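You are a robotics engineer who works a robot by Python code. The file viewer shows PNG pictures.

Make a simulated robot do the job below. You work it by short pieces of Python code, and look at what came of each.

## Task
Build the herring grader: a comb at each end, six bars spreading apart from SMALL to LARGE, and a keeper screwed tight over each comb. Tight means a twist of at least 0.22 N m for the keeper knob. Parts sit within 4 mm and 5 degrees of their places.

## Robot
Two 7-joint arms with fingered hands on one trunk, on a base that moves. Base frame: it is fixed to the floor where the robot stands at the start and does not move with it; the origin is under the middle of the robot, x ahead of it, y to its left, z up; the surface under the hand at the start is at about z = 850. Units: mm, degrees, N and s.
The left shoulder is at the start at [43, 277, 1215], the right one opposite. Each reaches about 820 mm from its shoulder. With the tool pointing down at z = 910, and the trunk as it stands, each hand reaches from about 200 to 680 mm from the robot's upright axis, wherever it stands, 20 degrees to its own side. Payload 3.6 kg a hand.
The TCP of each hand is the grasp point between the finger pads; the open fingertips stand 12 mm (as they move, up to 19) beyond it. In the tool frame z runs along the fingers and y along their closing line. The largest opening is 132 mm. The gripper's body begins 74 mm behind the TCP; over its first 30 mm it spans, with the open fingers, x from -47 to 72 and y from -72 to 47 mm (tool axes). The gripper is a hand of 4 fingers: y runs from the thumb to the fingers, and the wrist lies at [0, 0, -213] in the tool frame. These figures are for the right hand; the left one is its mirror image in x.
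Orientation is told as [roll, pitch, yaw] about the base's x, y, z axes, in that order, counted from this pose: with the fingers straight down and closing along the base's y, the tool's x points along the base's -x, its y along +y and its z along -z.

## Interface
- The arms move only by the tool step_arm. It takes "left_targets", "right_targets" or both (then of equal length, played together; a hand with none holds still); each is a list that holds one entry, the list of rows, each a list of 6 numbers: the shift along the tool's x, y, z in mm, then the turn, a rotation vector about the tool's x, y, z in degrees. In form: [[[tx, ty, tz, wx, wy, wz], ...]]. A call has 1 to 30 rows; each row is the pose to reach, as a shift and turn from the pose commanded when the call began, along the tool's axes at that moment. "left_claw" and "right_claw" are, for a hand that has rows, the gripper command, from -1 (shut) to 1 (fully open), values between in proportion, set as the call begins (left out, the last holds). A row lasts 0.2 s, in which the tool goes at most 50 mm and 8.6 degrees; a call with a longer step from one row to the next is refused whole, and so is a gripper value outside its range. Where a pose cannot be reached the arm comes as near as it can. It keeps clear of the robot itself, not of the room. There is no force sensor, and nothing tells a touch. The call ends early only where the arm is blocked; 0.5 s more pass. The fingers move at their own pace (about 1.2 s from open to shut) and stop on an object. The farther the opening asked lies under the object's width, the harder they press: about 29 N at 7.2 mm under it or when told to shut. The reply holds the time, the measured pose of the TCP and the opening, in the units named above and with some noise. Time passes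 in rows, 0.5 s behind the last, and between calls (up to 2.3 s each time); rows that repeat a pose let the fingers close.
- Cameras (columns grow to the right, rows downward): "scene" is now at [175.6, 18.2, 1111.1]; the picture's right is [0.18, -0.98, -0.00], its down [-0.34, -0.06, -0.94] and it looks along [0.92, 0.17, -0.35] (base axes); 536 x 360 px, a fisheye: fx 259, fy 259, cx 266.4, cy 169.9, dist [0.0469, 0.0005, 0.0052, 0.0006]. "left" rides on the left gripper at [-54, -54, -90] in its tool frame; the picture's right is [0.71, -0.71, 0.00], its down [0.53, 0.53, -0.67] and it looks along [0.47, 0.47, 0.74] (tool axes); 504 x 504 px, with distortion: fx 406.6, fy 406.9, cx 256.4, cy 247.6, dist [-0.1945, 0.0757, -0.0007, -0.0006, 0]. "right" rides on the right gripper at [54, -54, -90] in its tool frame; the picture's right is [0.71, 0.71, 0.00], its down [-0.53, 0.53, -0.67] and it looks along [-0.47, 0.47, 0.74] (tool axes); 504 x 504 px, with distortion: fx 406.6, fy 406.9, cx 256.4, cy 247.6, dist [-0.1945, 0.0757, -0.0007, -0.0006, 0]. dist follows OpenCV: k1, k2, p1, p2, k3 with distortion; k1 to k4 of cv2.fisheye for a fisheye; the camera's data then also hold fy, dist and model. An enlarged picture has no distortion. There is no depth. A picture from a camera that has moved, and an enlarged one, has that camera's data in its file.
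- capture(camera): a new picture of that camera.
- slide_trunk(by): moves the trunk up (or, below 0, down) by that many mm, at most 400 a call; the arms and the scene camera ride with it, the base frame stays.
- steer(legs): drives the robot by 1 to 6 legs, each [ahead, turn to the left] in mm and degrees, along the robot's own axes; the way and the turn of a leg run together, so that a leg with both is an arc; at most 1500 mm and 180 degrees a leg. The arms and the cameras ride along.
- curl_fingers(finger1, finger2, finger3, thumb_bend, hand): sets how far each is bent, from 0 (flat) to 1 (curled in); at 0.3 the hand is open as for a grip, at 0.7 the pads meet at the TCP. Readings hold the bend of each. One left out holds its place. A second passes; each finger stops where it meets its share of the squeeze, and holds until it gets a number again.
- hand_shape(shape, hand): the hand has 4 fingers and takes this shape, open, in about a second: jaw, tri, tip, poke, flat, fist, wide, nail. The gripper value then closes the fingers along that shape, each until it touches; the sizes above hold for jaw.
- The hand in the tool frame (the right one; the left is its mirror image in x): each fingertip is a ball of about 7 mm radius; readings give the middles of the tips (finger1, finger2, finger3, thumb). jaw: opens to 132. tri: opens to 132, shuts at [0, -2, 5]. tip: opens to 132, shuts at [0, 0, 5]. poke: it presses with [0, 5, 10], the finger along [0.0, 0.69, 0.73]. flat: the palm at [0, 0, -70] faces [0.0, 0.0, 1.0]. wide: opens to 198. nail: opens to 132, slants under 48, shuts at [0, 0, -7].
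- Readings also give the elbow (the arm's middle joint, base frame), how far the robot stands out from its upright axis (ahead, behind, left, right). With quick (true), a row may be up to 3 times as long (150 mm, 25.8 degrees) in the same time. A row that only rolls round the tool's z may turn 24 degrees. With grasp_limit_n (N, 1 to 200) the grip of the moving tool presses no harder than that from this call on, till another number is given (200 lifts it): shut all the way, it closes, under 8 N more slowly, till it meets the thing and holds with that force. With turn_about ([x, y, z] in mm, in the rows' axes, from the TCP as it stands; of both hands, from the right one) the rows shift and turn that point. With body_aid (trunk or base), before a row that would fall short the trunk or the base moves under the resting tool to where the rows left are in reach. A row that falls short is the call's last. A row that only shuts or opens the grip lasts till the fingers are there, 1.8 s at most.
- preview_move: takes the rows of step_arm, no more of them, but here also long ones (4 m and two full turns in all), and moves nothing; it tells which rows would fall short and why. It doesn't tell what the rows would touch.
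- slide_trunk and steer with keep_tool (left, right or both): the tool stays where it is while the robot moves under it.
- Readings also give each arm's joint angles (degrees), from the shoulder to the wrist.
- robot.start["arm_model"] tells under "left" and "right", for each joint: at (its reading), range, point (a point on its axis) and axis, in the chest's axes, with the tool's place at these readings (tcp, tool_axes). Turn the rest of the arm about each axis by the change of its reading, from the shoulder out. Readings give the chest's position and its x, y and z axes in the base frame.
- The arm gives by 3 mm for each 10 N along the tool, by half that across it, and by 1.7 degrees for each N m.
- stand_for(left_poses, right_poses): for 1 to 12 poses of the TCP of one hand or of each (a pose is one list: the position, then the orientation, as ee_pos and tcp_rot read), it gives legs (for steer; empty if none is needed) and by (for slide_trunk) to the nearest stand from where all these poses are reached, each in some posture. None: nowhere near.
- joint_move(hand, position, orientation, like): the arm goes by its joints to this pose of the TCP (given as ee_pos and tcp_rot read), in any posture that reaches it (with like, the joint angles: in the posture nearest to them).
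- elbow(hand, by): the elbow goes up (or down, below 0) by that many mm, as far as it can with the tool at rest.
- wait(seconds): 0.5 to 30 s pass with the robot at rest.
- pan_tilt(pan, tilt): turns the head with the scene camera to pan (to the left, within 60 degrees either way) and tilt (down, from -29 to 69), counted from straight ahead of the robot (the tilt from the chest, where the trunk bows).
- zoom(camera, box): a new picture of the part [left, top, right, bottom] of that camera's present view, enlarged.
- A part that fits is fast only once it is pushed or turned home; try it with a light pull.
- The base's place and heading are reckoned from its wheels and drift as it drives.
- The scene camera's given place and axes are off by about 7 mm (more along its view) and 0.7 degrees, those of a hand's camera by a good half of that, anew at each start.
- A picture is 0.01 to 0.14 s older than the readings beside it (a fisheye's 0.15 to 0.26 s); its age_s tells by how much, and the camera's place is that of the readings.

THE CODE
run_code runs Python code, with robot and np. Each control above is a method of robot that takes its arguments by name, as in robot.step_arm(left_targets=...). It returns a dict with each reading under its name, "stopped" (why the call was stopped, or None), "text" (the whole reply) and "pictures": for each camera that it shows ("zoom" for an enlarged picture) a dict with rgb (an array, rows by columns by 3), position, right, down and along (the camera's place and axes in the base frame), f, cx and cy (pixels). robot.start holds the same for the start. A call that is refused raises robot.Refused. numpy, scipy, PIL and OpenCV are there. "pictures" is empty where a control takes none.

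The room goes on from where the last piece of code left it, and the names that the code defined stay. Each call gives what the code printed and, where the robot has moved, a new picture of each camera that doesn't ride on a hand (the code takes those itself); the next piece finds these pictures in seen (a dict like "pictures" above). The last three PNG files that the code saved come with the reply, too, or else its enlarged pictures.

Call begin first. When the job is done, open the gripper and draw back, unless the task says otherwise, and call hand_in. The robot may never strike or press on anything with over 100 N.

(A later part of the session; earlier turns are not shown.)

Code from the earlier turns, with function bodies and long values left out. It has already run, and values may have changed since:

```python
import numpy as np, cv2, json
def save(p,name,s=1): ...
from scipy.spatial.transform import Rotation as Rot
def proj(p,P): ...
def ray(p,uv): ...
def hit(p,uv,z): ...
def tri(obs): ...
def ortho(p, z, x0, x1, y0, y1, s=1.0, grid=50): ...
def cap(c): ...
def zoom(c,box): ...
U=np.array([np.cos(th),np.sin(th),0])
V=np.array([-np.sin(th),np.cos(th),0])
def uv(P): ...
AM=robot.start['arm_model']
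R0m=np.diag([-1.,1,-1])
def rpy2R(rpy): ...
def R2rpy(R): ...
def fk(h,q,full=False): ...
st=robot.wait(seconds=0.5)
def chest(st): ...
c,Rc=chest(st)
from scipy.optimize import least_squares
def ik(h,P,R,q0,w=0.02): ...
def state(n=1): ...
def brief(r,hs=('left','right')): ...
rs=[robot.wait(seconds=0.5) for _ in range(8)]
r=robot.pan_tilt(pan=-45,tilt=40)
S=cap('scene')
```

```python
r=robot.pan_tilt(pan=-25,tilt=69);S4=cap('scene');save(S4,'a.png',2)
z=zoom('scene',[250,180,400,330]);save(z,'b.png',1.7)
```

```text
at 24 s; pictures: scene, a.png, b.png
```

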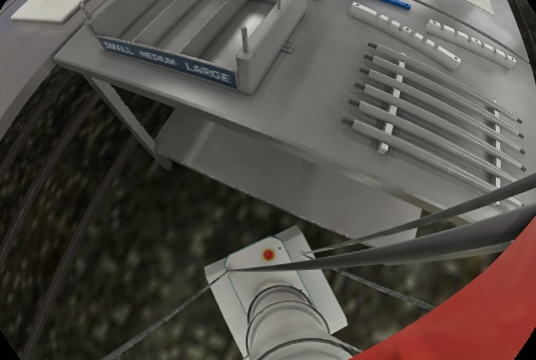

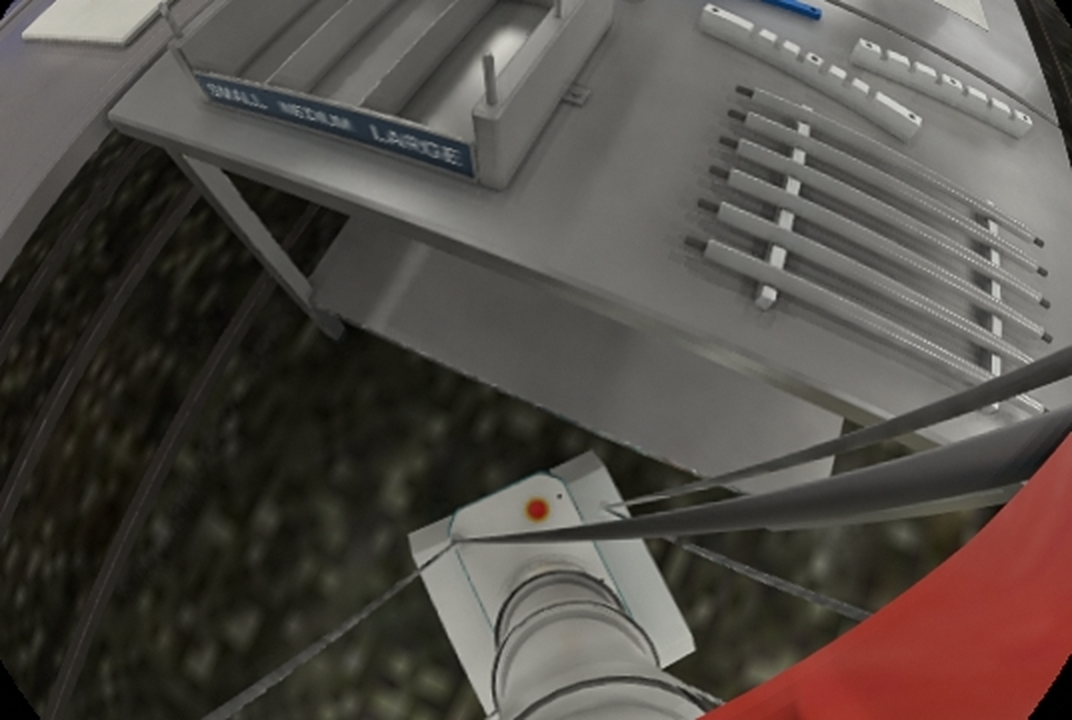

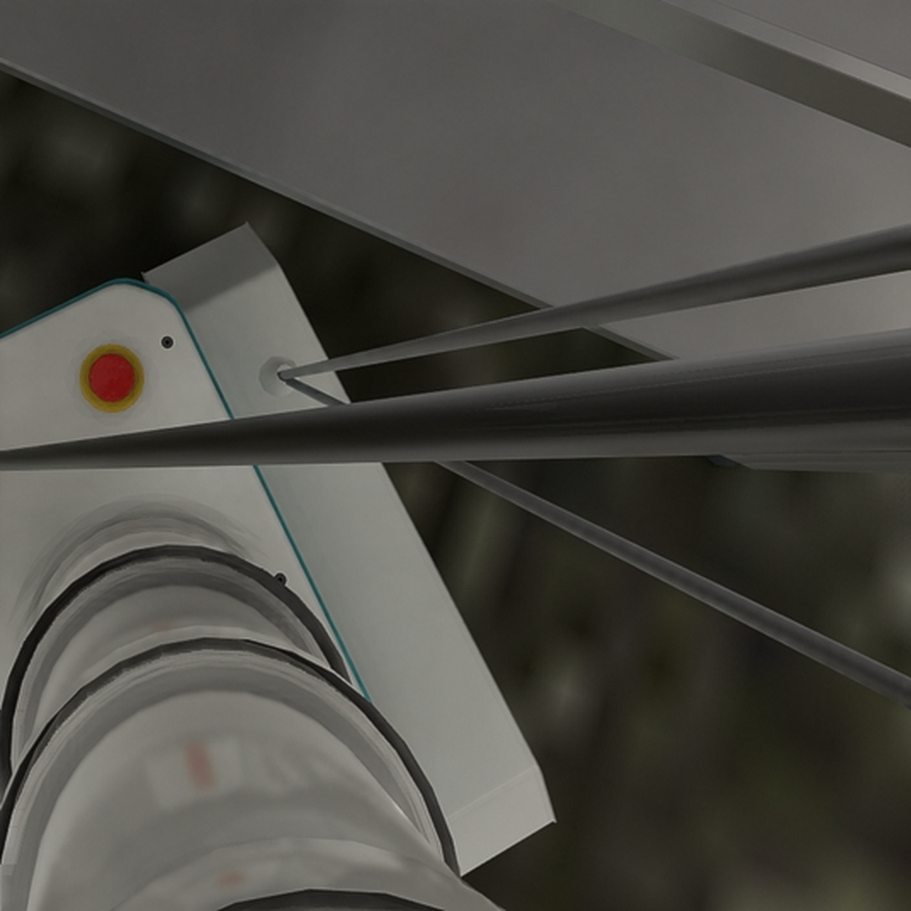

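```python
ST={}
def upd(r):
    if 'right_ee_pos' in r: ST.update(r)
    return r
def pose(h): return np.array(ST[h+'_ee_pos'],float),rpy2R(ST[h+'_tcp_rot'])
def rows_to(P0,R0,P1,R1,mm=35,deg=6.5):
    d=R0.T@(P1-P0);w=np.degrees(Rot.from_matrix(R0.T@R1).as_rotvec())
    n=int(max(1,np.ceil(np.linalg.norm(d)/mm),np.ceil(np.linalg.norm(w)/deg)))
    return [[float(x) for x in np.r_[d,w]*(i+1)/n] for i in range(n)]
def step(h,rows,claw=None,**kw):
    a={h+'_targets':[rows]}
    if claw is not None: a[h+'_claw']=float(claw)
    a.update(kw);r=upd(robot.step_arm(**a))
    if r['stopped']: print('STOPPED',r['stopped'])
    return r
def move(h,P=None,R=None,mm=35,deg=6.5,claw=None,pr=True,**kw):
    for it in range(4):
        P0,R0=pose(h);P1=P0 if P is None else np.array(P,float);R1=R0 if R is None else R
        rows=rows_to(P0,R0,P1,R1,mm,deg)
        r=step(h,rows[:30],claw,**kw)
        if len(rows)<=30 or r['stopped']: break
    Pn,Rn=pose(h);e=np.linalg.norm(Pn-P1);a=np.degrees(Rot.from_matrix(Rn@R1.T).magnitude())
    if pr or e>3 or a>1: print(h,Pn,ST[h+'_tcp_rot'],'err %.1f %.2f'%(e,a),'w',ST[h+'_gripper_width'],'q',ST[h+'_joint angles'],'el',ST[h+'_elbow'])
    if e>3 or a>1: print(r['text'].split('\n')[-1])
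    return r
def rel(h,d,w=(0,0,0),mm=20,deg=5,claw=None,pr=True,**kw):
    P0,R0=pose(h);R1=Rot.from_rotvec(np.radians(w)).as_matrix()@R0
    r=step(h,rows_to(P0,R0,P0+np.array(d,float),R1,mm,deg),claw,**kw)
    if pr: print(h,pose(h)[0],ST[h+'_tcp_rot'],'w',ST[h+'_gripper_width'])
    return r
def prev(h,P,R):
    P0,R0=pose(h);r=robot.preview_move(**{h+'_targets':[rows_to(P0,R0,np.array(P,float),R,60,12)]});print(r['text']);return r
def Rz(y): return rpy2R([0,0,y])
def W(u,v,z): return U*u+V*v+np.array([0,0,z])
r=upd(robot.slide_trunk(by=-150));brief(r)
prev('right',W(600,-150,1080),Rz(-35))
```

```text
t 25.9 stop None | left pos [21.5, 596.0, 1221.4] rot [0.0, 0.1, 57.5] w 132.1 q [79.7, 69.0, -46.0, 88.5, -82.9, 115.1, -50.5] el [-214.6, 489.9, 1311.2] | right pos [313.8, 265.4, 1222.0] rot [-0.1, 0.0, 57.5] w 132.0 q [92.7, 31.7, -46.6, 104.7, 104.1, -114.3, 6.2] el [532.0, 125.5, 1311.3] | base [76.6, 1.8, 57.5] chest [76.6, 6.2, 1242.9]
every row is in reach
right fingertips at the last pose, as now bent (base frame): [[557.0, -3.0, 1076.0], [658.0, 15.0, 1076.0], [675.0, -86.0, 1076.0], [574.0, -104.0, 1076.0]]
at 26 s; pictures: scene
```

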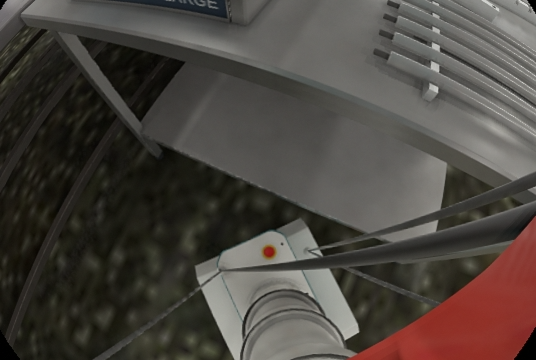

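```python
upd(robot.pan_tilt(pan=-45,tilt=25))
move('right',W(640,-130,1050),Rz(-35))
p=cap('right');save(p,'a.png',2)
P,R=pose('right');print(R.T@(p['position']-P),R.T@p['right'],R.T@p['down'],R.T@p['along'])
```

```text
right [ 652.8  -18.5 1046.5] [-0.2, -0.1, -34.9] err 3.9 0.24 w 132.0 q [55.8, 115.8, -69.3, 124.0, 102.8, -69.0, 24.2] el [574.4, -278.4, 1358.7]
head pan, tilt: [-45.1, 25.0]
[ 54.2 -56.1 -92.1] [0.7 0.7 0. ] [-0.5  0.5 -0.7] [-0.5  0.5  0.7]
at 31 s; pictures: scene, a.png
```

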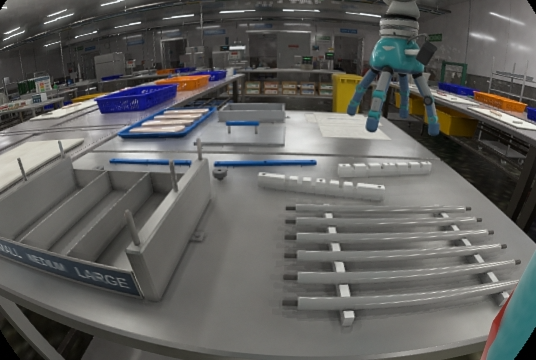

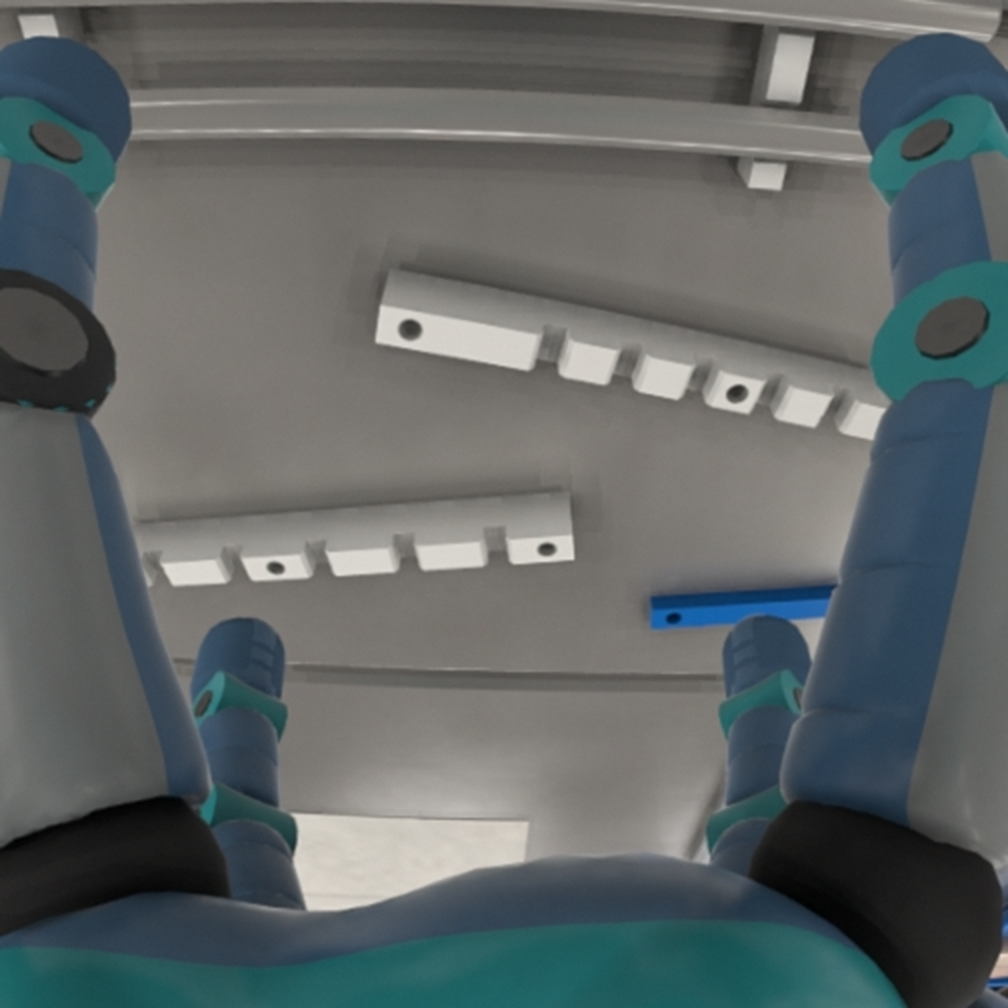

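```python
np.set_printoptions(precision=2,suppress=True,linewidth=160)
VIEWS=[]
def snap(h='right',scene=False):
    p=cap(h);P,R=pose(h);p['P']=P;p['R']=R;p['cam']=h;VIEWS.append(p)
    Rc=np.array([p['right'],p['down'],p['along']]).T
    print(len(VIEWS)-1,'mount',R.T@(p['position']-P),np.degrees(Rot.from_matrix(R.T@Rc).as_rotvec()))
    return p
snap()
def lookpose(X,yaw,dist,tilt=0,h='right'):
    # yaw: horizontal direction the camera looks toward (base deg); tilt: extra pitch of the camera toward straight down
    a=np.radians(yaw);side=np.array([-np.sin(a),np.cos(a),0])
    R=Rot.from_rotvec(side*np.radians(tilt)).as_matrix()@Rz(yaw-45 if h=='right' else yaw-135)
    s=1 if h=='right' else -1
    C=np.array(X)-dist*(R@np.array([-.47*s,.47,.744]))
    return C-R@np.array([54*s,-54,-90]),R
X=W(780,-110,880)
for yaw,dist,tilt in [(10,230,0),(-25,240,0),(45,240,0),(10,260,25),(80,270,0),(110,300,0)]:
    P,R=lookpose(X,yaw,dist,tilt);print('target',P)
    r=move('right',P,R,pr=False);upd(robot.wait(seconds=0.5));snap()
def sheet(ims,name,cols=3,s=1):
    ims=[np.asarray(i['rgb'] if isinstance(i,dict) else i) for i in ims]
    h=max(i.shape[0] for i in ims);w=max(i.shape[1] for i in ims);n=int(np.ceil(len(ims)/cols))
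    out=np.zeros((h*n,w*cols,3),np.uint8)
    for k,i in enumerate(ims): out[k//cols*h:k//cols*h+i.shape[0],k%cols*w:k%cols*w+i.shape[1]]=i
    save(out,name,s)
sheet(VIEWS[1:],'a.png')
```

```text
0 mount [ 54.17 -56.15 -92.1 ] [-39.81 -16.57  42.95]
target [711.9   13.83 961.12]
1 mount [ 53.32 -54.7  -93.23] [-39.74 -16.46  43.  ]
target [711.89  62.26 968.56]
2 mount [ 53.04 -55.1  -90.09] [-39.75 -16.44  42.93]
target [728.45 -31.68 968.56]
3 mount [ 53.47 -54.49 -91.48] [-39.66 -16.38  43.03]
target [ 744.22   19.53 1014.51]
4 mount [ 55.53 -54.73 -91.06] [-39.64 -16.6   42.93]
target [769.35 -74.41 990.88]
5 mount [ 56.51 -54.29 -91.79] [-39.77 -16.43  42.92]
target [ 829.33  -88.5  1013.2 ]
6 mount [ 54.32 -53.13 -92.68] [-39.63 -16.36  42.96]
at 46 s; pictures: scene, a.png
```

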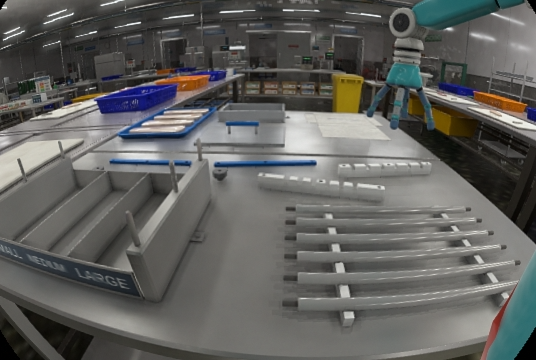

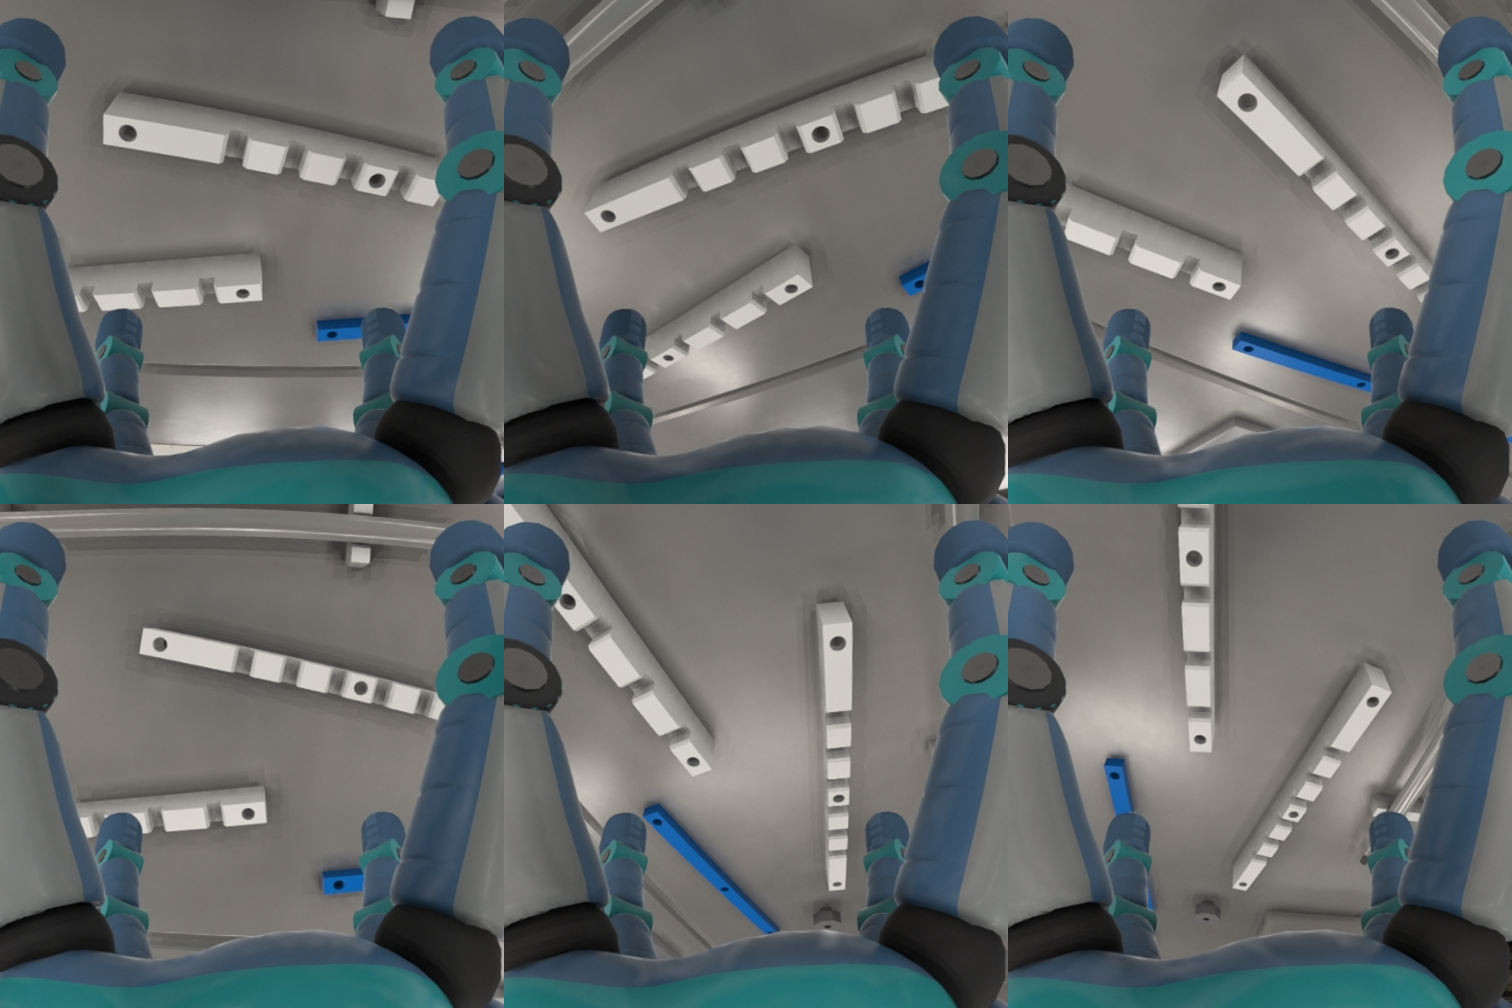

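```python
def blob(p,uv0,rad=14,dbg=False):
    g=np.asarray(p['rgb']).astype(np.float32).max(2)
    k=4;u0,v0=int(round(uv0[0])),int(round(uv0[1]));r=rad
    if u0-r<0 or v0-r<0 or u0+r>=g.shape[1] or v0+r>=g.shape[0]: return None
    w=cv2.resize(g[v0-r:v0+r+1,u0-r:u0+r+1],None,fx=k,fy=k,interpolation=cv2.INTER_CUBIC)
    c=np.array([(uv0[0]-u0+r+.5)*k-.5,(uv0[1]-v0+r+.5)*k-.5])
    yy,xx=np.mgrid[:w.shape[0],:w.shape[1]];near=np.hypot(xx-c[0],yy-c[1])<k*r*.35
    lo=np.percentile(w[near],15);hi=np.percentile(w,85)
    for fr in (.55,.45,.35):
        m=(w<lo+(hi-lo)*fr).astype(np.uint8);n,lab,stt,cen=cv2.connectedComponentsWithStats(m)
        best=None
        for i in range(1,n):
            x,y,ww,hh,a=stt[i]
            if x==0 or y==0 or x+ww==w.shape[1] or y+hh==w.shape[0] or a<k*k*6: continue
            d=np.linalg.norm(cen[i]-c)
            if best is None or d<best[0]: best=(d,i)
        if best: break
    if not best: return None
    cn=max(cv2.findContours((lab==best[1]).astype(np.uint8),cv2.RETR_EXTERNAL,cv2.CHAIN_APPROX_NONE)[0],key=len)
    (ex,ey),(a,b),_=cv2.fitEllipse(cn)
    return np.array([(ex+.5)/k-.5+u0-r,(ey+.5)/k-.5+v0-r]),(a+1)/k,(b+1)/k
clicks={0:{'N0':(205,164),'N1':(368,196),'W1':(138,284),'W2':(273,274),'K0':(337,309)},
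1:{'N0':(128,133),'N1':(377,180),'W2':(243,293),'K0':(332,334)},
2:{'N0':(103,216),'N1':(317,134),'W1':(164,357),'W2':(287,288)},
3:{'N0':(239,102),'N1':(384,253),'W2':(211,286),'K0':(240,349)},
4:{'N0':(160,140),'N1':(360,184),'W2':(248,309),'K0':(339,381)},
5:{'N0':(334,139),'N1':(334,294),'N2':(333,380),'W2':(189,257),'K0':(153,318),'K1':(221,385)},
6:{'N0':(365,197),'N1':(285,310),'N2':(235,380),'W1':(186,54),'W2':(192,235),'K0':(107,272)}}
OBS=[]
for i,c in clicks.items():
    for n,px in c.items():
        b=blob(VIEWS[i],px,16 if n[0]!='K' else 10)
        if b is None: print('miss',i,n);continue
        OBS.append((VIEWS[i],n,b[0]));print(i,n,b[0]-px,round(b[1],1),round(b[2],1))
def camR(p): return np.array([p['right'],p['down'],p['along']]).T
def corr(p,x):
    q=dict(p);Rc=camR(p);u_,_,vt=np.linalg.svd(Rc);Rc=u_@vt
    q['position']=np.asarray(p['position'])+Rc@x[:3];Rn=Rc@Rot.from_rotvec(np.radians(x[3:6])).as_matrix()
    q['right'],q['down'],q['along']=Rn.T;return q
def bundle(OBS,src='cam',x0=None):
    names=sorted({o[1] for o in OBS if sum(k[1]==o[1] for k in OBS)>1});OB=[o for o in OBS if o[1] in names]
    def base(p):
        if src=='cam': return p
        q=dict(p);q['position']=p['P']+p['R']@[54,-54,-90];Rn=p['R']@Rot.from_rotvec(np.radians([-39.7,-16.45,42.96])).as_matrix();q['right'],q['down'],q['along']=Rn.T;return q
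    X0=[tri([(o[0],o[2]) for o in OB if o[1]==n])[0] for n in names]
    def f(x):
        X=x[6:].reshape(-1,3);return np.r_[np.concatenate([proj(corr(base(p),x),X[names.index(n)])-u for p,n,u in OB]),x[:3]*.03,x[3:6]*.3]
    s=least_squares(f,np.r_[np.zeros(6),np.ravel(X0)],loss='soft_l1')
    print(src,'mount',s.x[:6],'rms px',np.sqrt(np.mean(s.fun[:-6]**2)))
    X=dict(zip(names,s.x[6:].reshape(-1,3)));
    for n in X: print(n,X[n],uv(X[n]))
    return s.x[:6],X,s.fun[:-6].reshape(-1,2)
a=bundle(OBS,'cam');b=bundle(OBS,'read')
```

```text
0 N0 [-0.36  0.34] 10.3 11.6
0 N1 [0.04 0.39] 8.7 10.9
0 W1 [-0.59 -0.48] 6.2 9.0
0 W2 [-0.01  0.2 ] 6.7 9.4
0 K0 [-0.65 -0.34] 5.3 7.5
1 N0 [-0.69 -0.26] 16.0 18.4
1 N1 [-0.41  0.4 ] 13.6 16.6
1 W2 [-0.68  0.1 ] 9.0 13.3
1 K0 [-0.35  0.32] 6.4 10.2
2 N0 [ 0.8  -0.22] 11.4 15.2
2 N1 [-0.69 -0.17] 16.1 17.7
2 W1 [-0.04  0.52] 5.6 10.6
2 W2 [-0.17  0.34] 8.8 12.9
3 N0 [0.04 0.1 ] 18.3 19.3
3 N1 [-0.35  0.24] 10.0 14.2
3 W2 [-0.35  0.22] 8.8 13.0
3 K0 [ 0.01 -0.37] 6.2 10.5
4 N0 [-0.27  0.06] 14.1 14.6
4 N1 [ 0.44 -0.28] 13.5 14.0
4 W2 [-0.28  0.41] 11.7 12.7
4 K0 [-0.8  -0.44] 8.7 10.5
5 N0 [-0.58 -0.03] 14.2 15.9
5 N1 [0.28 0.11] 7.3 11.4
5 N2 [-0.24 -0.25] 4.6 9.1
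5 W2 [-0.2   0.33] 9.1 12.7
5 K0 [ 0.01 -0.24] 6.2 9.7
5 K1 [-0.68 -0.24] 4.1 7.9
6 N0 [-0.63  0.41] 10.0 12.4
6 N1 [0.21 0.18] 6.3 9.7
6 N2 [-0.51 -0.14] 4.4 8.3
6 W1 [-0.33  0.17] 15.7 16.7
6 W2 [-0.3   0.01] 8.8 11.8
6 K0 [-0.71 -0.64] 6.8 9.9
cam mount [ 1.09  2.19 -8.75  0.56  0.35 -0.04] rms px 0.7606715351633319
K0 [892.81 114.88 860.25] [899.2  -41.9  860.25]
N0 [727.57 -44.   881.12] [ 708.87 -169.67  881.12]
N1 [732.65  86.86 880.97] [736.6  -41.69 880.97]
N2 [735.58 226.94 874.97] [763.82  95.76 874.97]
W1 [868.67 -95.51 880.6 ] [ 838.89 -244.9   880.6 ]
W2 [831.96  30.05 880.87] [ 824.54 -114.88  880.87]
read mount [0.31 1.91 3.3  0.55 0.45 0.14] rms px 0.8619530924907496
K0 [889.98 112.09 858.23] [895.92 -44.15 858.23]
N0 [730.84 -40.22 879.16] [ 712.75 -166.52  879.16]
N1 [736.06  84.93 879.07] [739.62 -44.18 879.07]
N2 [740.68 214.42 876.23] [766.66  82.54 876.23]
W1 [866.55 -90.51 878.18] [ 837.67 -239.61  878.18]
W2 [831.13  30.38 878.72] [ 823.78 -114.41  878.72]
at 46 s; pictures: none, as the robot has not moved
```

```python
D=[]
for i in range(10):
    r=upd(robot.pan_tilt(pan=-45+(i%2)*2,tilt=25));p=cap('right')
    b=blob(p,(186,54),16)
    D.append(np.r_[r['right_ee_pos'],r['right_tcp_rot'],p['position'],np.degrees(Rot.from_matrix(camR(p)).as_rotvec()),b[0],r['time']])
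    print(r['right_joint angles'],r['chest position'],r['robot x, y, heading'])
D=np.array(D);print(D);print(D.std(0))
```

```text
[45.0, 105.3, -69.4, 79.7, 111.7, -69.2, -113.7] [76.0, 6.6, 1239.9] [76.6, 1.8, 57.5]
[45.0, 105.3, -69.4, 79.7, 111.7, -69.2, -113.7] [76.0, 6.6, 1239.9] [76.6, 1.8, 57.5]
[45.0, 105.3, -69.4, 79.7, 111.7, -69.2, -113.7] [76.0, 6.6, 1239.9] [76.6, 1.8, 57.5]
[45.0, 105.3, -69.4, 79.7, 111.7, -69.2, -113.7] [76.0, 6.6, 1239.9] [76.6, 1.8, 57.5]
[45.0, 105.3, -69.4, 79.7, 111.7, -69.2, -113.7] [76.0, 6.6, 1239.9] [76.6, 1.8, 57.5]
[45.0, 105.3, -69.4, 79.7, 111.7, -69.2, -113.7] [76.0, 6.6, 1239.9] [76.6, 1.8, 57.5]
[45.0, 105.3, -69.4, 79.7, 111.7, -69.2, -113.7] [76.0, 6.6, 1239.9] [76.6, 1.8, 57.5]
[45.0, 105.3, -69.4, 79.7, 111.7, -69.2, -113.7] [76.0, 6.6, 1239.9] [76.6, 1.8, 57.5]
[45.0, 105.3, -69.4, 79.7, 111.7, -69.2, -113.7] [76.0, 6.6, 1239.9] [76.6, 1.8, 57.5]
[45.0, 105.3, -69.4, 79.7, 111.7, -69.2, -113.7] [76.0, 6.6, 1239.9] [76.6, 1.8, 57.5]
[[ 828.8   -90.6  1012.6     0.2    -0.2    64.8   853.9  -162.7  1104.9    27.72 -159.27  -61.27  185.59   54.55   47.1 ]
 [ 828.8   -90.5  1012.5     0.2    -0.2    64.8   853.9  -162.7  1104.9    27.73 -159.26  -61.28  185.58   54.42   48.1 ]
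 [ 828.8   -90.5  1012.5     0.2    -0.2    64.8   853.9  -162.7  1104.9    27.72 -159.26  -61.27  185.56   54.43   49.1 ]
 [ 828.8   -90.5  1012.5     0.2    -0.2    64.8   853.9  -162.7  1104.9    27.73 -159.26  -61.28  185.58   54.42   50.1 ]
 [ 828.8   -90.5  1012.5     0.2    -0.2    64.8   853.9  -162.7  1104.9    27.72 -159.26  -61.27  185.57   54.43   51.1 ]
 [ 828.8   -90.5  1012.5     0.2    -0.2    64.8   853.9  -162.6  1104.9    27.73 -159.26  -61.28  185.59   54.41   52.2 ]
 [ 828.8   -90.5  1012.5     0.2    -0.2    64.8   853.9  -162.7  1104.9    27.73 -159.26  -61.27  185.59   54.43   53.2 ]
 [ 828.8   -90.5  1012.5     0.2    -0.2    64.8   853.9  -162.7  1104.9    27.73 -159.26  -61.28  185.59   54.41   54.2 ]
 [ 828.8   -90.5  1012.5     0.2    -0.2    64.8   853.9  -162.7  1104.9    27.73 -159.26  -61.27  185.59   54.44   55.2 ]
 [ 828.8   -90.5  1012.5     0.2    -0.2    64.8   853.9  -162.7  1104.9    27.73 -159.26  -61.28  185.59   54.41   56.2 ]]
[0.   0.03 0.03 0.   0.   0.   0.   0.03 0.   0.   0.   0.   0.01 0.04 2.92]
at 56 s; pictures: scene
```

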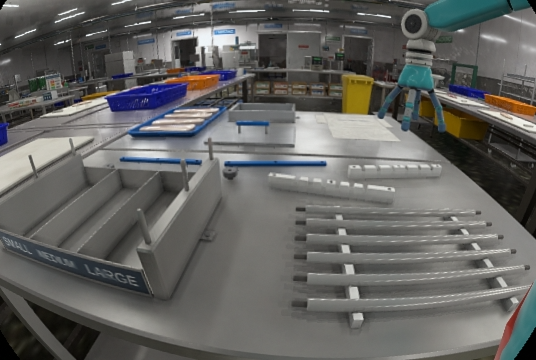

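```python
D=[]
for d in [[0,0,0]]*4+[[1,0,0],[-1,0,0]]*2+[[5,0,0],[-5,0,0]]*3:
    r=step('right',[d+[0,0,0]]*2);p=cap('right')
    b=blob(p,proj(corr(p,a[0]),a[1]['W1']),18)
    D.append(np.r_[d[0],r['right_ee_pos'],r['right_tcp_rot'],p['position'],b[0],r['chest position']])
    print(r['right_joint angles'])
D=np.array(D);print(D)
```

```text
[45.0, 105.3, -69.4, 79.7, 111.7, -69.2, -113.7]
[45.0, 105.3, -69.4, 79.7, 111.7, -69.2, -113.7]
[45.0, 105.3, -69.4, 79.7, 111.7, -69.2, -113.7]
[45.0, 105.3, -69.4, 79.7, 111.7, -69.2, -113.7]
[45.0, 105.2, -69.4, 79.5, 111.7, -69.3, -113.9]
[45.0, 105.0, -69.4, 79.3, 111.6, -69.3, -113.9]
[45.0, 105.3, -69.4, 79.5, 111.8, -69.2, -114.0]
[45.2, 105.1, -69.2, 79.4, 111.6, -69.6, -113.8]
[44.5, 106.0, -69.5, 80.1, 112.2, -68.9, -114.2]
[45.0, 105.1, -69.1, 79.1, 111.7, -69.6, -114.1]
[44.5, 105.8, -69.4, 79.7, 112.2, -69.0, -114.4]
[44.8, 104.9, -69.0, 78.9, 111.6, -69.5, -114.1]
[44.4, 105.6, -69.2, 79.4, 112.1, -69.1, -114.4]
[44.7, 104.9, -68.9, 79.0, 111.6, -69.5, -114.1]
[[   0.    828.8   -90.5  1012.5     0.2    -0.2    64.8   853.9  -162.7  1104.9   185.59   54.41   76.      6.6  1239.9 ]
 [   0.    828.8   -90.5  1012.5     0.2    -0.2    64.8   853.9  -162.7  1104.9   185.57   54.43   76.      6.6  1239.9 ]
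 [   0.    828.8   -90.5  1012.5     0.2    -0.2    64.8   853.9  -162.7  1104.9   185.61   54.43   76.      6.6  1239.9 ]
 [   0.    828.8   -90.5  1012.5     0.2    -0.2    64.8   853.9  -162.7  1104.9   185.57   54.44   76.      6.6  1239.9 ]
 [   1.    829.8   -90.5  1012.2     0.2    -0.2    64.8   855.9  -162.7  1104.6   186.74   55.62   76.      6.6  1239.9 ]
 [  -1.    829.5   -90.   1011.1     0.2    -0.1    64.8   854.6  -162.6  1103.1   187.33   54.89   76.      6.6  1239.9 ]
 [   1.    829.1   -91.4  1011.9     0.2    -0.2    64.8   853.9  -164.6  1103.8   186.46   56.14   76.      6.7  1239.9 ]
 [  -1.    829.    -90.4  1014.2     0.2    -0.2    64.8   853.7  -162.   1104.8   188.32   52.95   76.      6.7  1239.9 ]
 [   5.    827.9   -94.7  1012.8     0.2    -0.1    64.8   851.   -167.6  1104.6   181.27   61.41   75.8     6.5  1239.9 ]
 [  -5.    829.4   -90.3  1013.      0.2    -0.2    64.8   855.1  -162.7  1104.3   189.19   54.78   75.9     6.6  1239.9 ]
 [   5.    827.3   -95.3  1013.4     0.2    -0.1    64.8   853.   -167.7  1104.5   183.36   62.63   75.8     6.4  1239.9 ]
 [  -5.    831.7   -90.2  1012.4     0.2    -0.2    64.8   856.5  -162.2  1103.5   189.97   55.49   76.1     6.7  1239.9 ]
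 [   5.    829.2   -94.7  1013.5     0.2    -0.1    64.8   854.3  -167.4  1103.7   185.19   62.41   75.9     6.5  1239.9 ]
 [  -5.    830.7   -90.2  1013.4     0.2    -0.2    64.8   856.   -163.5  1103.7   189.56   55.52   76.      6.7  1239.9 ]]
at 64 s; pictures: scene
```

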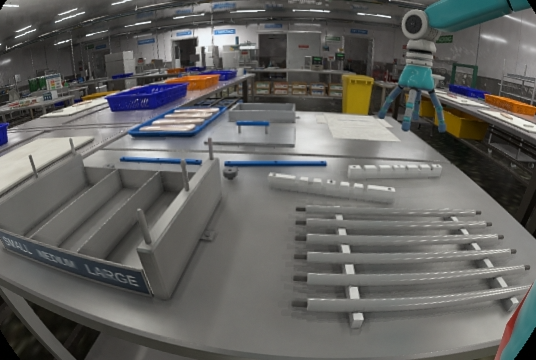

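```python
move('right',W(700,-50,1080),Rz(55),pr=False)
for P,yaw in [(W(575,100,1080),55),(W(450,150,1075),20),(W(680,130,1075),70)]:
    move('right',P,Rz(yaw));snap()
sheet(VIEWS[-3:],'a.png',3,1.2)
upd(robot.pan_tilt(pan=-25,tilt=20))
S=cap('scene');save(S,'b.png',2)
```

```text
right [ 696.3   70.6 1077.7] [-0.2, -0.1, 55.1] err 3.4 0.24 w 132.0 q [64.1, 97.8, -64.2, 106.0, 101.3, -83.8, -63.9] el [620.6, -208.3, 1317.9]
head pan, tilt: [-43.0, 25.0]
right [ 548.6  199.8 1080.3] [-0.1, 0.3, 55.2] err 1.5 0.37 w 132.0 q [75.3, 72.1, -64.4, 112.7, 96.7, -91.3, -30.7] el [641.0, -76.0, 1287.2]
7 mount [ 55.11 -52.62 -92.02] [-39.74 -16.55  42.97]
right [ 417.8  227.5 1074.9] [-0.1, -0.1, 19.7] err 1.8 0.33 w 132.0 q [81.4, 55.3, -66.7, 120.6, 95.3, -91.8, 29.9] el [618.0, 13.2, 1276.5]
8 mount [ 55.38 -54.41 -92.  ] [-39.63 -16.31  43.12]
right [ 646.5  247.4 1072.9] [0.4, 0.1, 70.3] err 2.5 0.51 w 132.0 q [74.5, 65.8, -64.6, 86.6, 93.0, -92.4, -66.4] el [637.4, -43.1, 1272.5]
9 mount [ 55.55 -53.51 -90.78] [-39.65 -16.53  42.96]
at 73 s; pictures: scene, a.png, b.png
```

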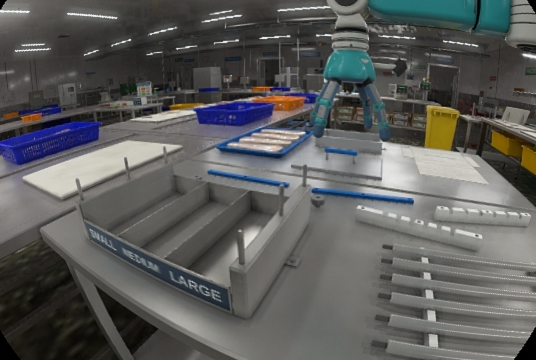

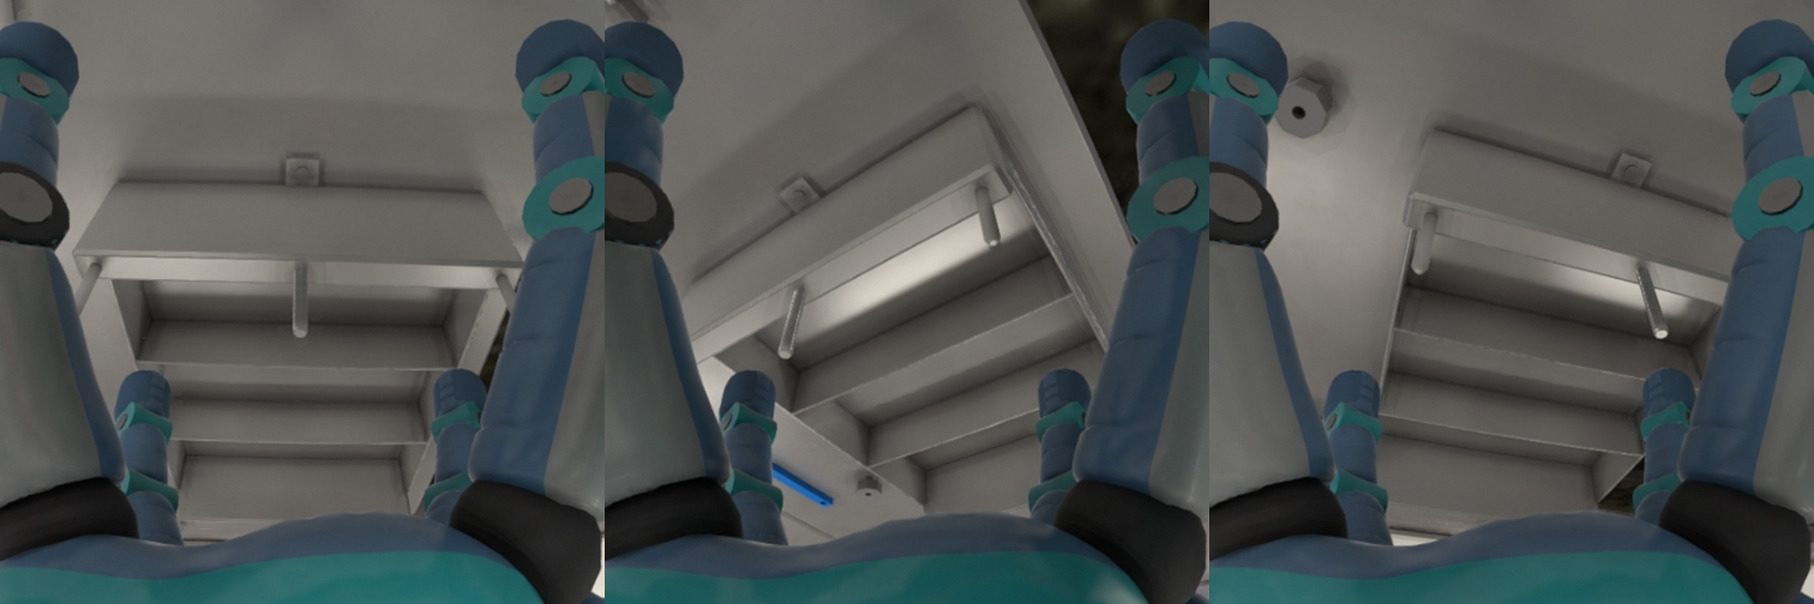

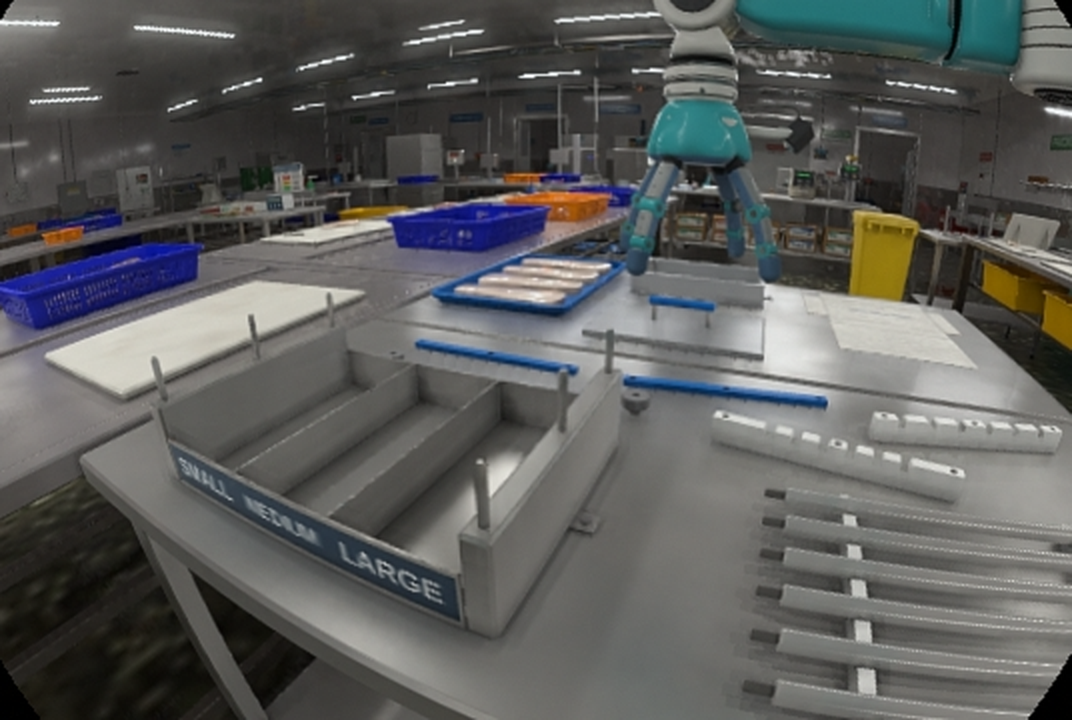

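```python
v7,v8,v9=VIEWS[7:10]
def s_(x,y,k): return ((x+.5)/1.2-.5-504*k,(y+.5)/1.2-.5)
stud,e=tri([(v7,s_(300,333,0)),(v8,s_(786,354,1)),(v9,s_(1661,333,2))]);print(stud,uv(stud),e)
sb,e=tri([(v7,s_(300,268,0)),(v8,s_(798,291,1)),(v9,s_(1643,268,2))]);print(sb,uv(sb),e)
near,e=tri([(v8,s_(994,243,1)),(S,(480/2,460/2))]);print(near,uv(near),e)
far,e=tri([(v9,s_(1418,272,2)),(S,(610/2,330/2))]);print(far,uv(far),e)
LAST={}
def zat(c,X,half=42,pic=None):
    p=pic or cap(c);u=proj(p,X);z=zoom(c,[u[0]-half,u[1]-half,u[0]+half,u[1]+half]);z['cam']=c
    if c!='scene': z['P'],z['R']=pose(c)
    return z
def gridim(z,stepp=50,stretch=True):
    im=np.asarray(z['rgb']).astype(np.float32)
    if stretch:
        lo,hi=np.percentile(im,[.5,99.8]);im=(im-lo)/(hi-lo)*255
    im=np.ascontiguousarray(np.clip(im,0,255).astype(np.uint8))
    for t in range(0,im.shape[1],stepp):
        cv2.line(im,(t,0),(t,6),(255,255,0),1);cv2.line(im,(0,t),(6,t),(255,255,0),1)
    return im
zs=[zat('right',stud-[0,0,22]),zat('right',far-[0,0,22]),zat('scene',near-[0,0,22],30),zat('scene',stud-[0,0,22],30),zat('scene',far-[0,0,22],30)]
print([(z['f'],z['rgb'].shape) for z in zs])
sheet([gridim(z) for z in zs],'a.png')
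```

```text
[532.19 308.84 990.96] [577.74 211.73 990.96] [1.251191440542251, 0.9333615484910209, 0.5973076970054714]
[533.21 306.49 939.53] [578.33 209.24 939.53] [0.7953507228994467, 0.6252770064844412, 0.5526965680867695]
[405.9  290.25 983.48] [450.14 215.35 983.48] [1.1371287244615598, 1.1371287244615231]
[659.56 321.86 987.84] [705.43 202.44 987.84] [2.7346829870887612, 2.7346829870888585]
[(2313.9, (504, 504, 3)), (2353.3, (504, 504, 3)), (1999.5, (536, 536, 3)), (1999.5, (536, 536, 3)), (1999.5, (536, 536, 3))]
at 73 s; pictures: a.png
```

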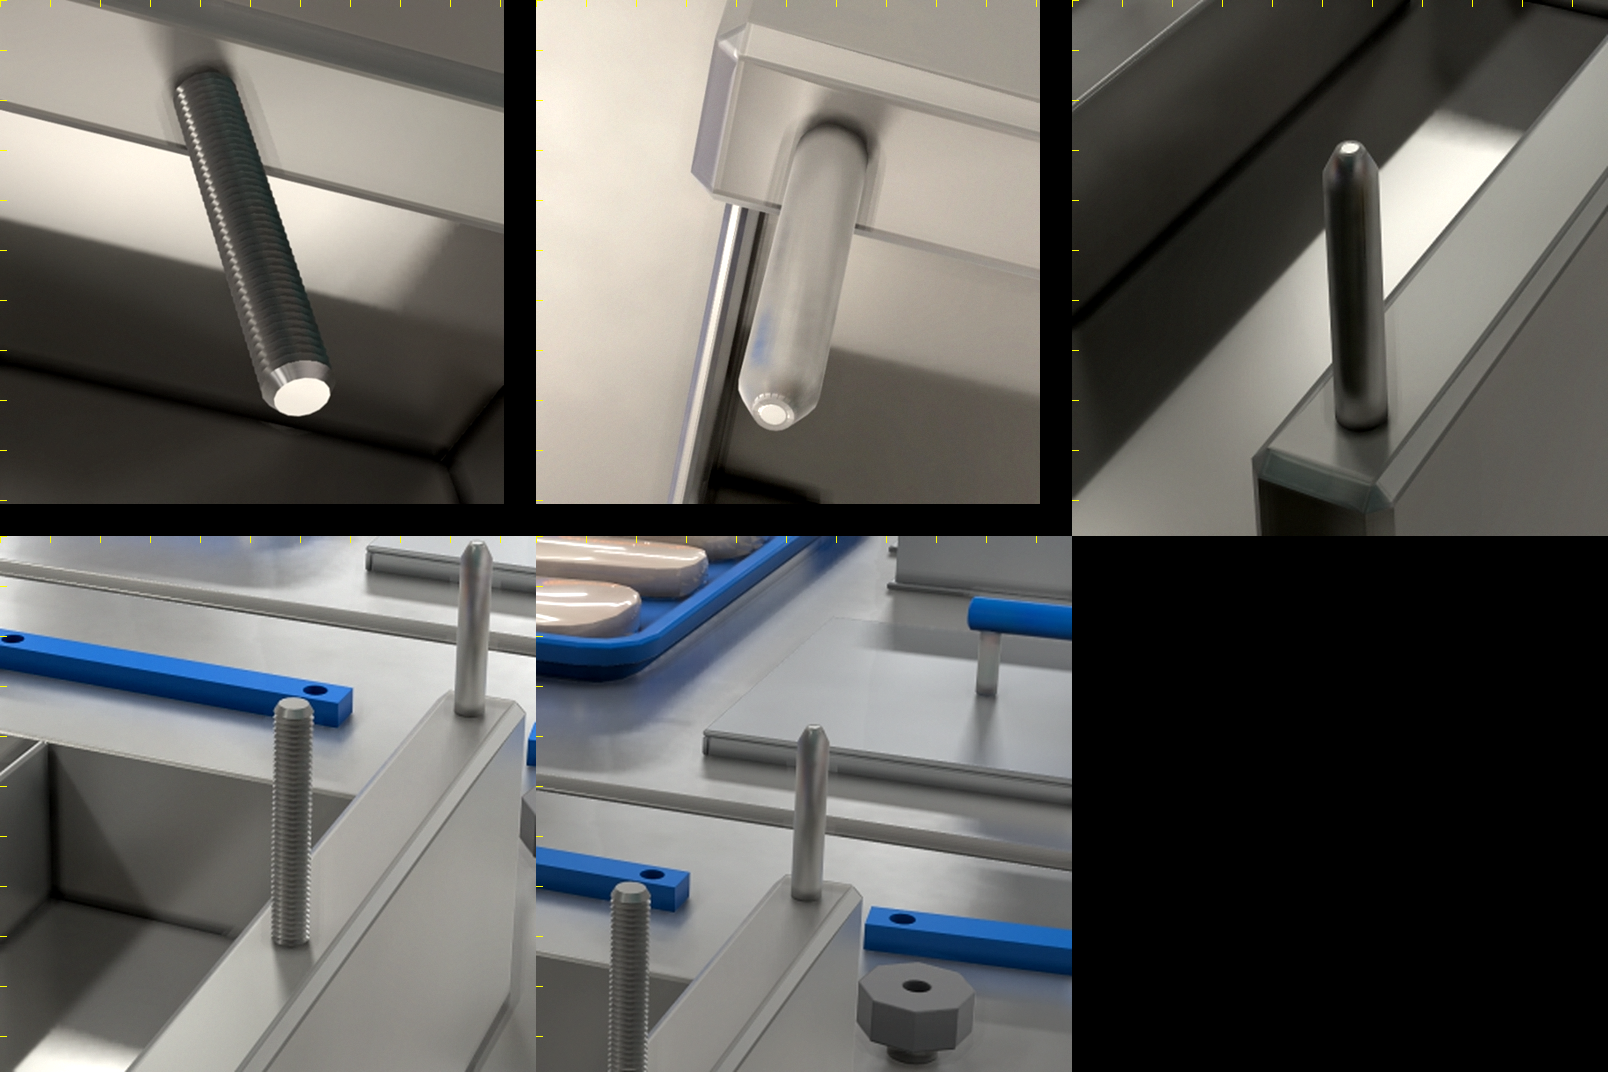

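```python
GID=[100]
def newg(): GID[0]+=1;return GID[0]
for i,v in enumerate(VIEWS): v['g']=i
for z in zs[:2]: z['g']=9
for z in zs[2:]: z['g']=50
OBS+=[(zs[0],'Ls',np.array([301.5,397.])),(zs[1],'Lf',np.array([772.-536,414.])),(zs[2],'Ln',np.array([1349.5-1072,148.])),(zs[3],'Ls',np.array([294.5,703.5-536])),(zs[3],'Lf',np.array([477.5,543.5-536])),(zs[4],'Lf',np.array([814.5-536,727.-536]))]
PT=dict(b[1]);PT.update(Ls=stud,Ln=near+[0,0,1],Lf=np.array([659,326,985.]),B1=W(799,200,872))
def autohole(c,n,g,pic,half=30,rad=None,X=None):
    X=PT[n] if X is None else X
    z=zat(c,X,half,pic);z['g']=g;u=proj(z,X);d=np.linalg.norm(X-z['position']);r=int(z['f']*(rad or 11)/d)
    gimg=np.asarray(z['rgb']).astype(np.float32).max(2);gimg=cv2.GaussianBlur(gimg,(0,0),1.0)
    best=None
    for thr in np.percentile(gimg,[1,2,3,5,8,12,20,30,45,60]).tolist()+list(np.linspace(gimg.min()+8,gimg.max()-10,14)):
        m=(gimg<thr).astype(np.uint8)
        for cn in cv2.findContours(m,cv2.RETR_LIST,cv2.CHAIN_APPROX_NONE)[0]:
            if len(cn)<30: continue
            (ex,ey),(aa,bb),an=cv2.fitEllipse(cn);D=max(aa,bb)*(X-z['position'])@z['along']/z['f']
            if not 6.5<D<12.5 or np.hypot(ex-u[0],ey-u[1])>r*1.5: continue
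            q=(cn[:,0]-[ex,ey])@np.array([[np.cos(np.radians(an)),-np.sin(np.radians(an))],[np.sin(np.radians(an)),np.cos(np.radians(an))]])
            e=np.std(np.hypot(q[:,0]/aa*2,q[:,1]/bb*2))*min(aa,bb)/2
            if e<0.6:
                sc=aa*bb*(1-e*.1)
                if best is None or sc>best[0]: best=(sc,np.array([ex,ey]),D,e,((ex,ey),(aa,bb),an))
    z['ell']=best[4] if best else None
    return z,(best[1] if best else None),(best[2] if best else None)
def drawell(z):
    im=np.ascontiguousarray(z['rgb']).copy()
    if z.get('ell'): cv2.ellipse(im,z['ell'],(255,0,0),1)
    return im
Z=[]
for n in ['N0','N1','N2','W1','W2','K0']:
    z,u,D=autohole('scene',n,50,S,22);Z.append(drawell(z));print(n,u,D)
    if u is not None: OBS.append((z,n,u))
sheet(Z,'a.png',3,.7)
ZZ=[]
for P,yaw,names in [(W(505,135,1045),55,['Ln','Ls']),(W(650,135,1045),55,['Ls','Lf']),(W(400,215,1050),-35,['Ln','Ls']),(W(520,215,1050),-35,['Ls','Lf'])]:
    move('right',P,Rz(yaw),pr=False);p=snap();p['g']=g=newg()
    for n in names:
        z=zat('right',PT[n],42,p);z['g']=g;z['n']=n;ZZ.append(z)
sheet([gridim(z) for z in ZZ],'b.png',4)
```

```text
Traceback (most recent call last):
  File "code19", line 8, in <module>
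    PT=dict(b[1]);PT.update(Ls=stud,Ln=near+[0,0,1],Lf=np.array([659,326,985.]),B1=W(799,200,872))
TypeError: 'float' object is not iterable
at 73 s; pictures: none, as the robot has not moved
```

```python
PT=dict(N0=[730.84,-40.22,879.16],N1=[736.06,84.93,879.07],N2=[740.68,212,879],W1=[866.55,-90.51,878.18],W2=[831.13,30.38,878.72],K0=[889.98,112.09,858.23],W0=[902,-212,879])
PT={k:np.array(v,float) for k,v in PT.items()}
PT.update(Ls=stud,Ln=near+[0,0,1],Lf=np.array([659,326,985.]),B1=W(799,200,872))
def autohole(c,n,g,pic,half=30,rad=None,X=None):
    X=PT[n] if X is None else X
    z=zat(c,X,half,pic);z['g']=g;u=proj(z,X);d=np.linalg.norm(X-z['position']);r=int(z['f']*(rad or 11)/d)
    gimg=np.asarray(z['rgb']).astype(np.float32).max(2);gimg=cv2.GaussianBlur(gimg,(0,0),1.0)
    best=None
    for thr in np.linspace(gimg.min()+8,gimg.max()-10,24):
        m=(gimg<thr).astype(np.uint8)
        for cn in cv2.findContours(m,cv2.RETR_LIST,cv2.CHAIN_APPROX_NONE)[0]:
            if len(cn)<30: continue
            (ex,ey),(aa,bb),an=cv2.fitEllipse(cn);D=max(aa,bb)*(X-z['position'])@z['along']/z['f']
            if not 6.5<D<13.5 or np.hypot(ex-u[0],ey-u[1])>r*1.5: continue
            q=(cn[:,0]-[ex,ey])@np.array([[np.cos(np.radians(an)),-np.sin(np.radians(an))],[np.sin(np.radians(an)),np.cos(np.radians(an))]])
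            e=np.std(np.hypot(q[:,0]/aa*2,q[:,1]/bb*2))*min(aa,bb)/2
            if e<0.6:
                sc=aa*bb*(1-e*.1)
                if best is None or sc>best[0]: best=(sc,np.array([ex,ey]),D,e,((ex,ey),(aa,bb),an))
    z['ell']=best[4] if best else None
    return z,(best[1] if best else None),(best[2] if best else None)
def drawell(z):
    im=np.ascontiguousarray(z['rgb']).copy()
    if z.get('ell'): cv2.ellipse(im,z['ell'],(255,0,0),1)
    return im
Z=[]
for n in ['N0','N1','N2','W1','W2','K0']:
    z,u,D=autohole('scene',n,50,S,22);Z.append(drawell(z));print(n,u,D)
    if u is not None: OBS.append((z,n,u))
sheet(Z,'a.png',3,.7)
ZZ=[]
for P,yaw,names in [(W(505,135,1045),55,['Ln','Ls']),(W(650,135,1045),55,['Ls','Lf']),(W(400,215,1050),-35,['Ln','Ls']),(W(520,215,1050),-35,['Ls','Lf'])]:
    move('right',P,Rz(yaw),pr=False);p=snap();p['g']=g=newg()
    for n in names:
        z=zat('right',PT[n],42,p);z['g']=g;z['n']=n;ZZ.append(z)
sheet([gridim(z) for z in ZZ],'b.png',4)
```

```text
N0 None None
N1 [227.95 289.87] 13.196502783468718
N2 [291.18 262.67] 10.988739194883385
W1 [249.83 281.17] 12.639227927969943
W2 None None
K0 None None
10 mount [ 53.69 -53.79 -91.57] [-39.56 -16.5   42.98]
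right [ 618.5  247.2 1048.5] [0.2, 0.2, 54.6] err 4.2 0.49 w 132.0 q [72.8, 64.9, -65.7, 92.1, 91.6, -89.8, -45.1] el [635.7, -41.0, 1260.3]
head pan, tilt: [-25.1, 20.1]
11 mount [ 54.95 -51.76 -91.89] [-39.89 -16.52  42.75]
right [ 353.9  277.2 1048.4] [0.1, -0.3, -34.8] err 5.1 0.37 w 132.0 q [83.5, 39.4, -70.8, 111.1, 90.3, -90.8, 90.3] el [570.6, 89.7, 1262.4]
head pan, tilt: [-25.1, 20.1]
12 mount [ 56.01 -55.42 -90.79] [-39.68 -16.38  43.02]
13 mount [ 54.72 -54.9  -90.89] [-39.78 -16.42  42.94]
at 81 s; pictures: scene, a.png
```

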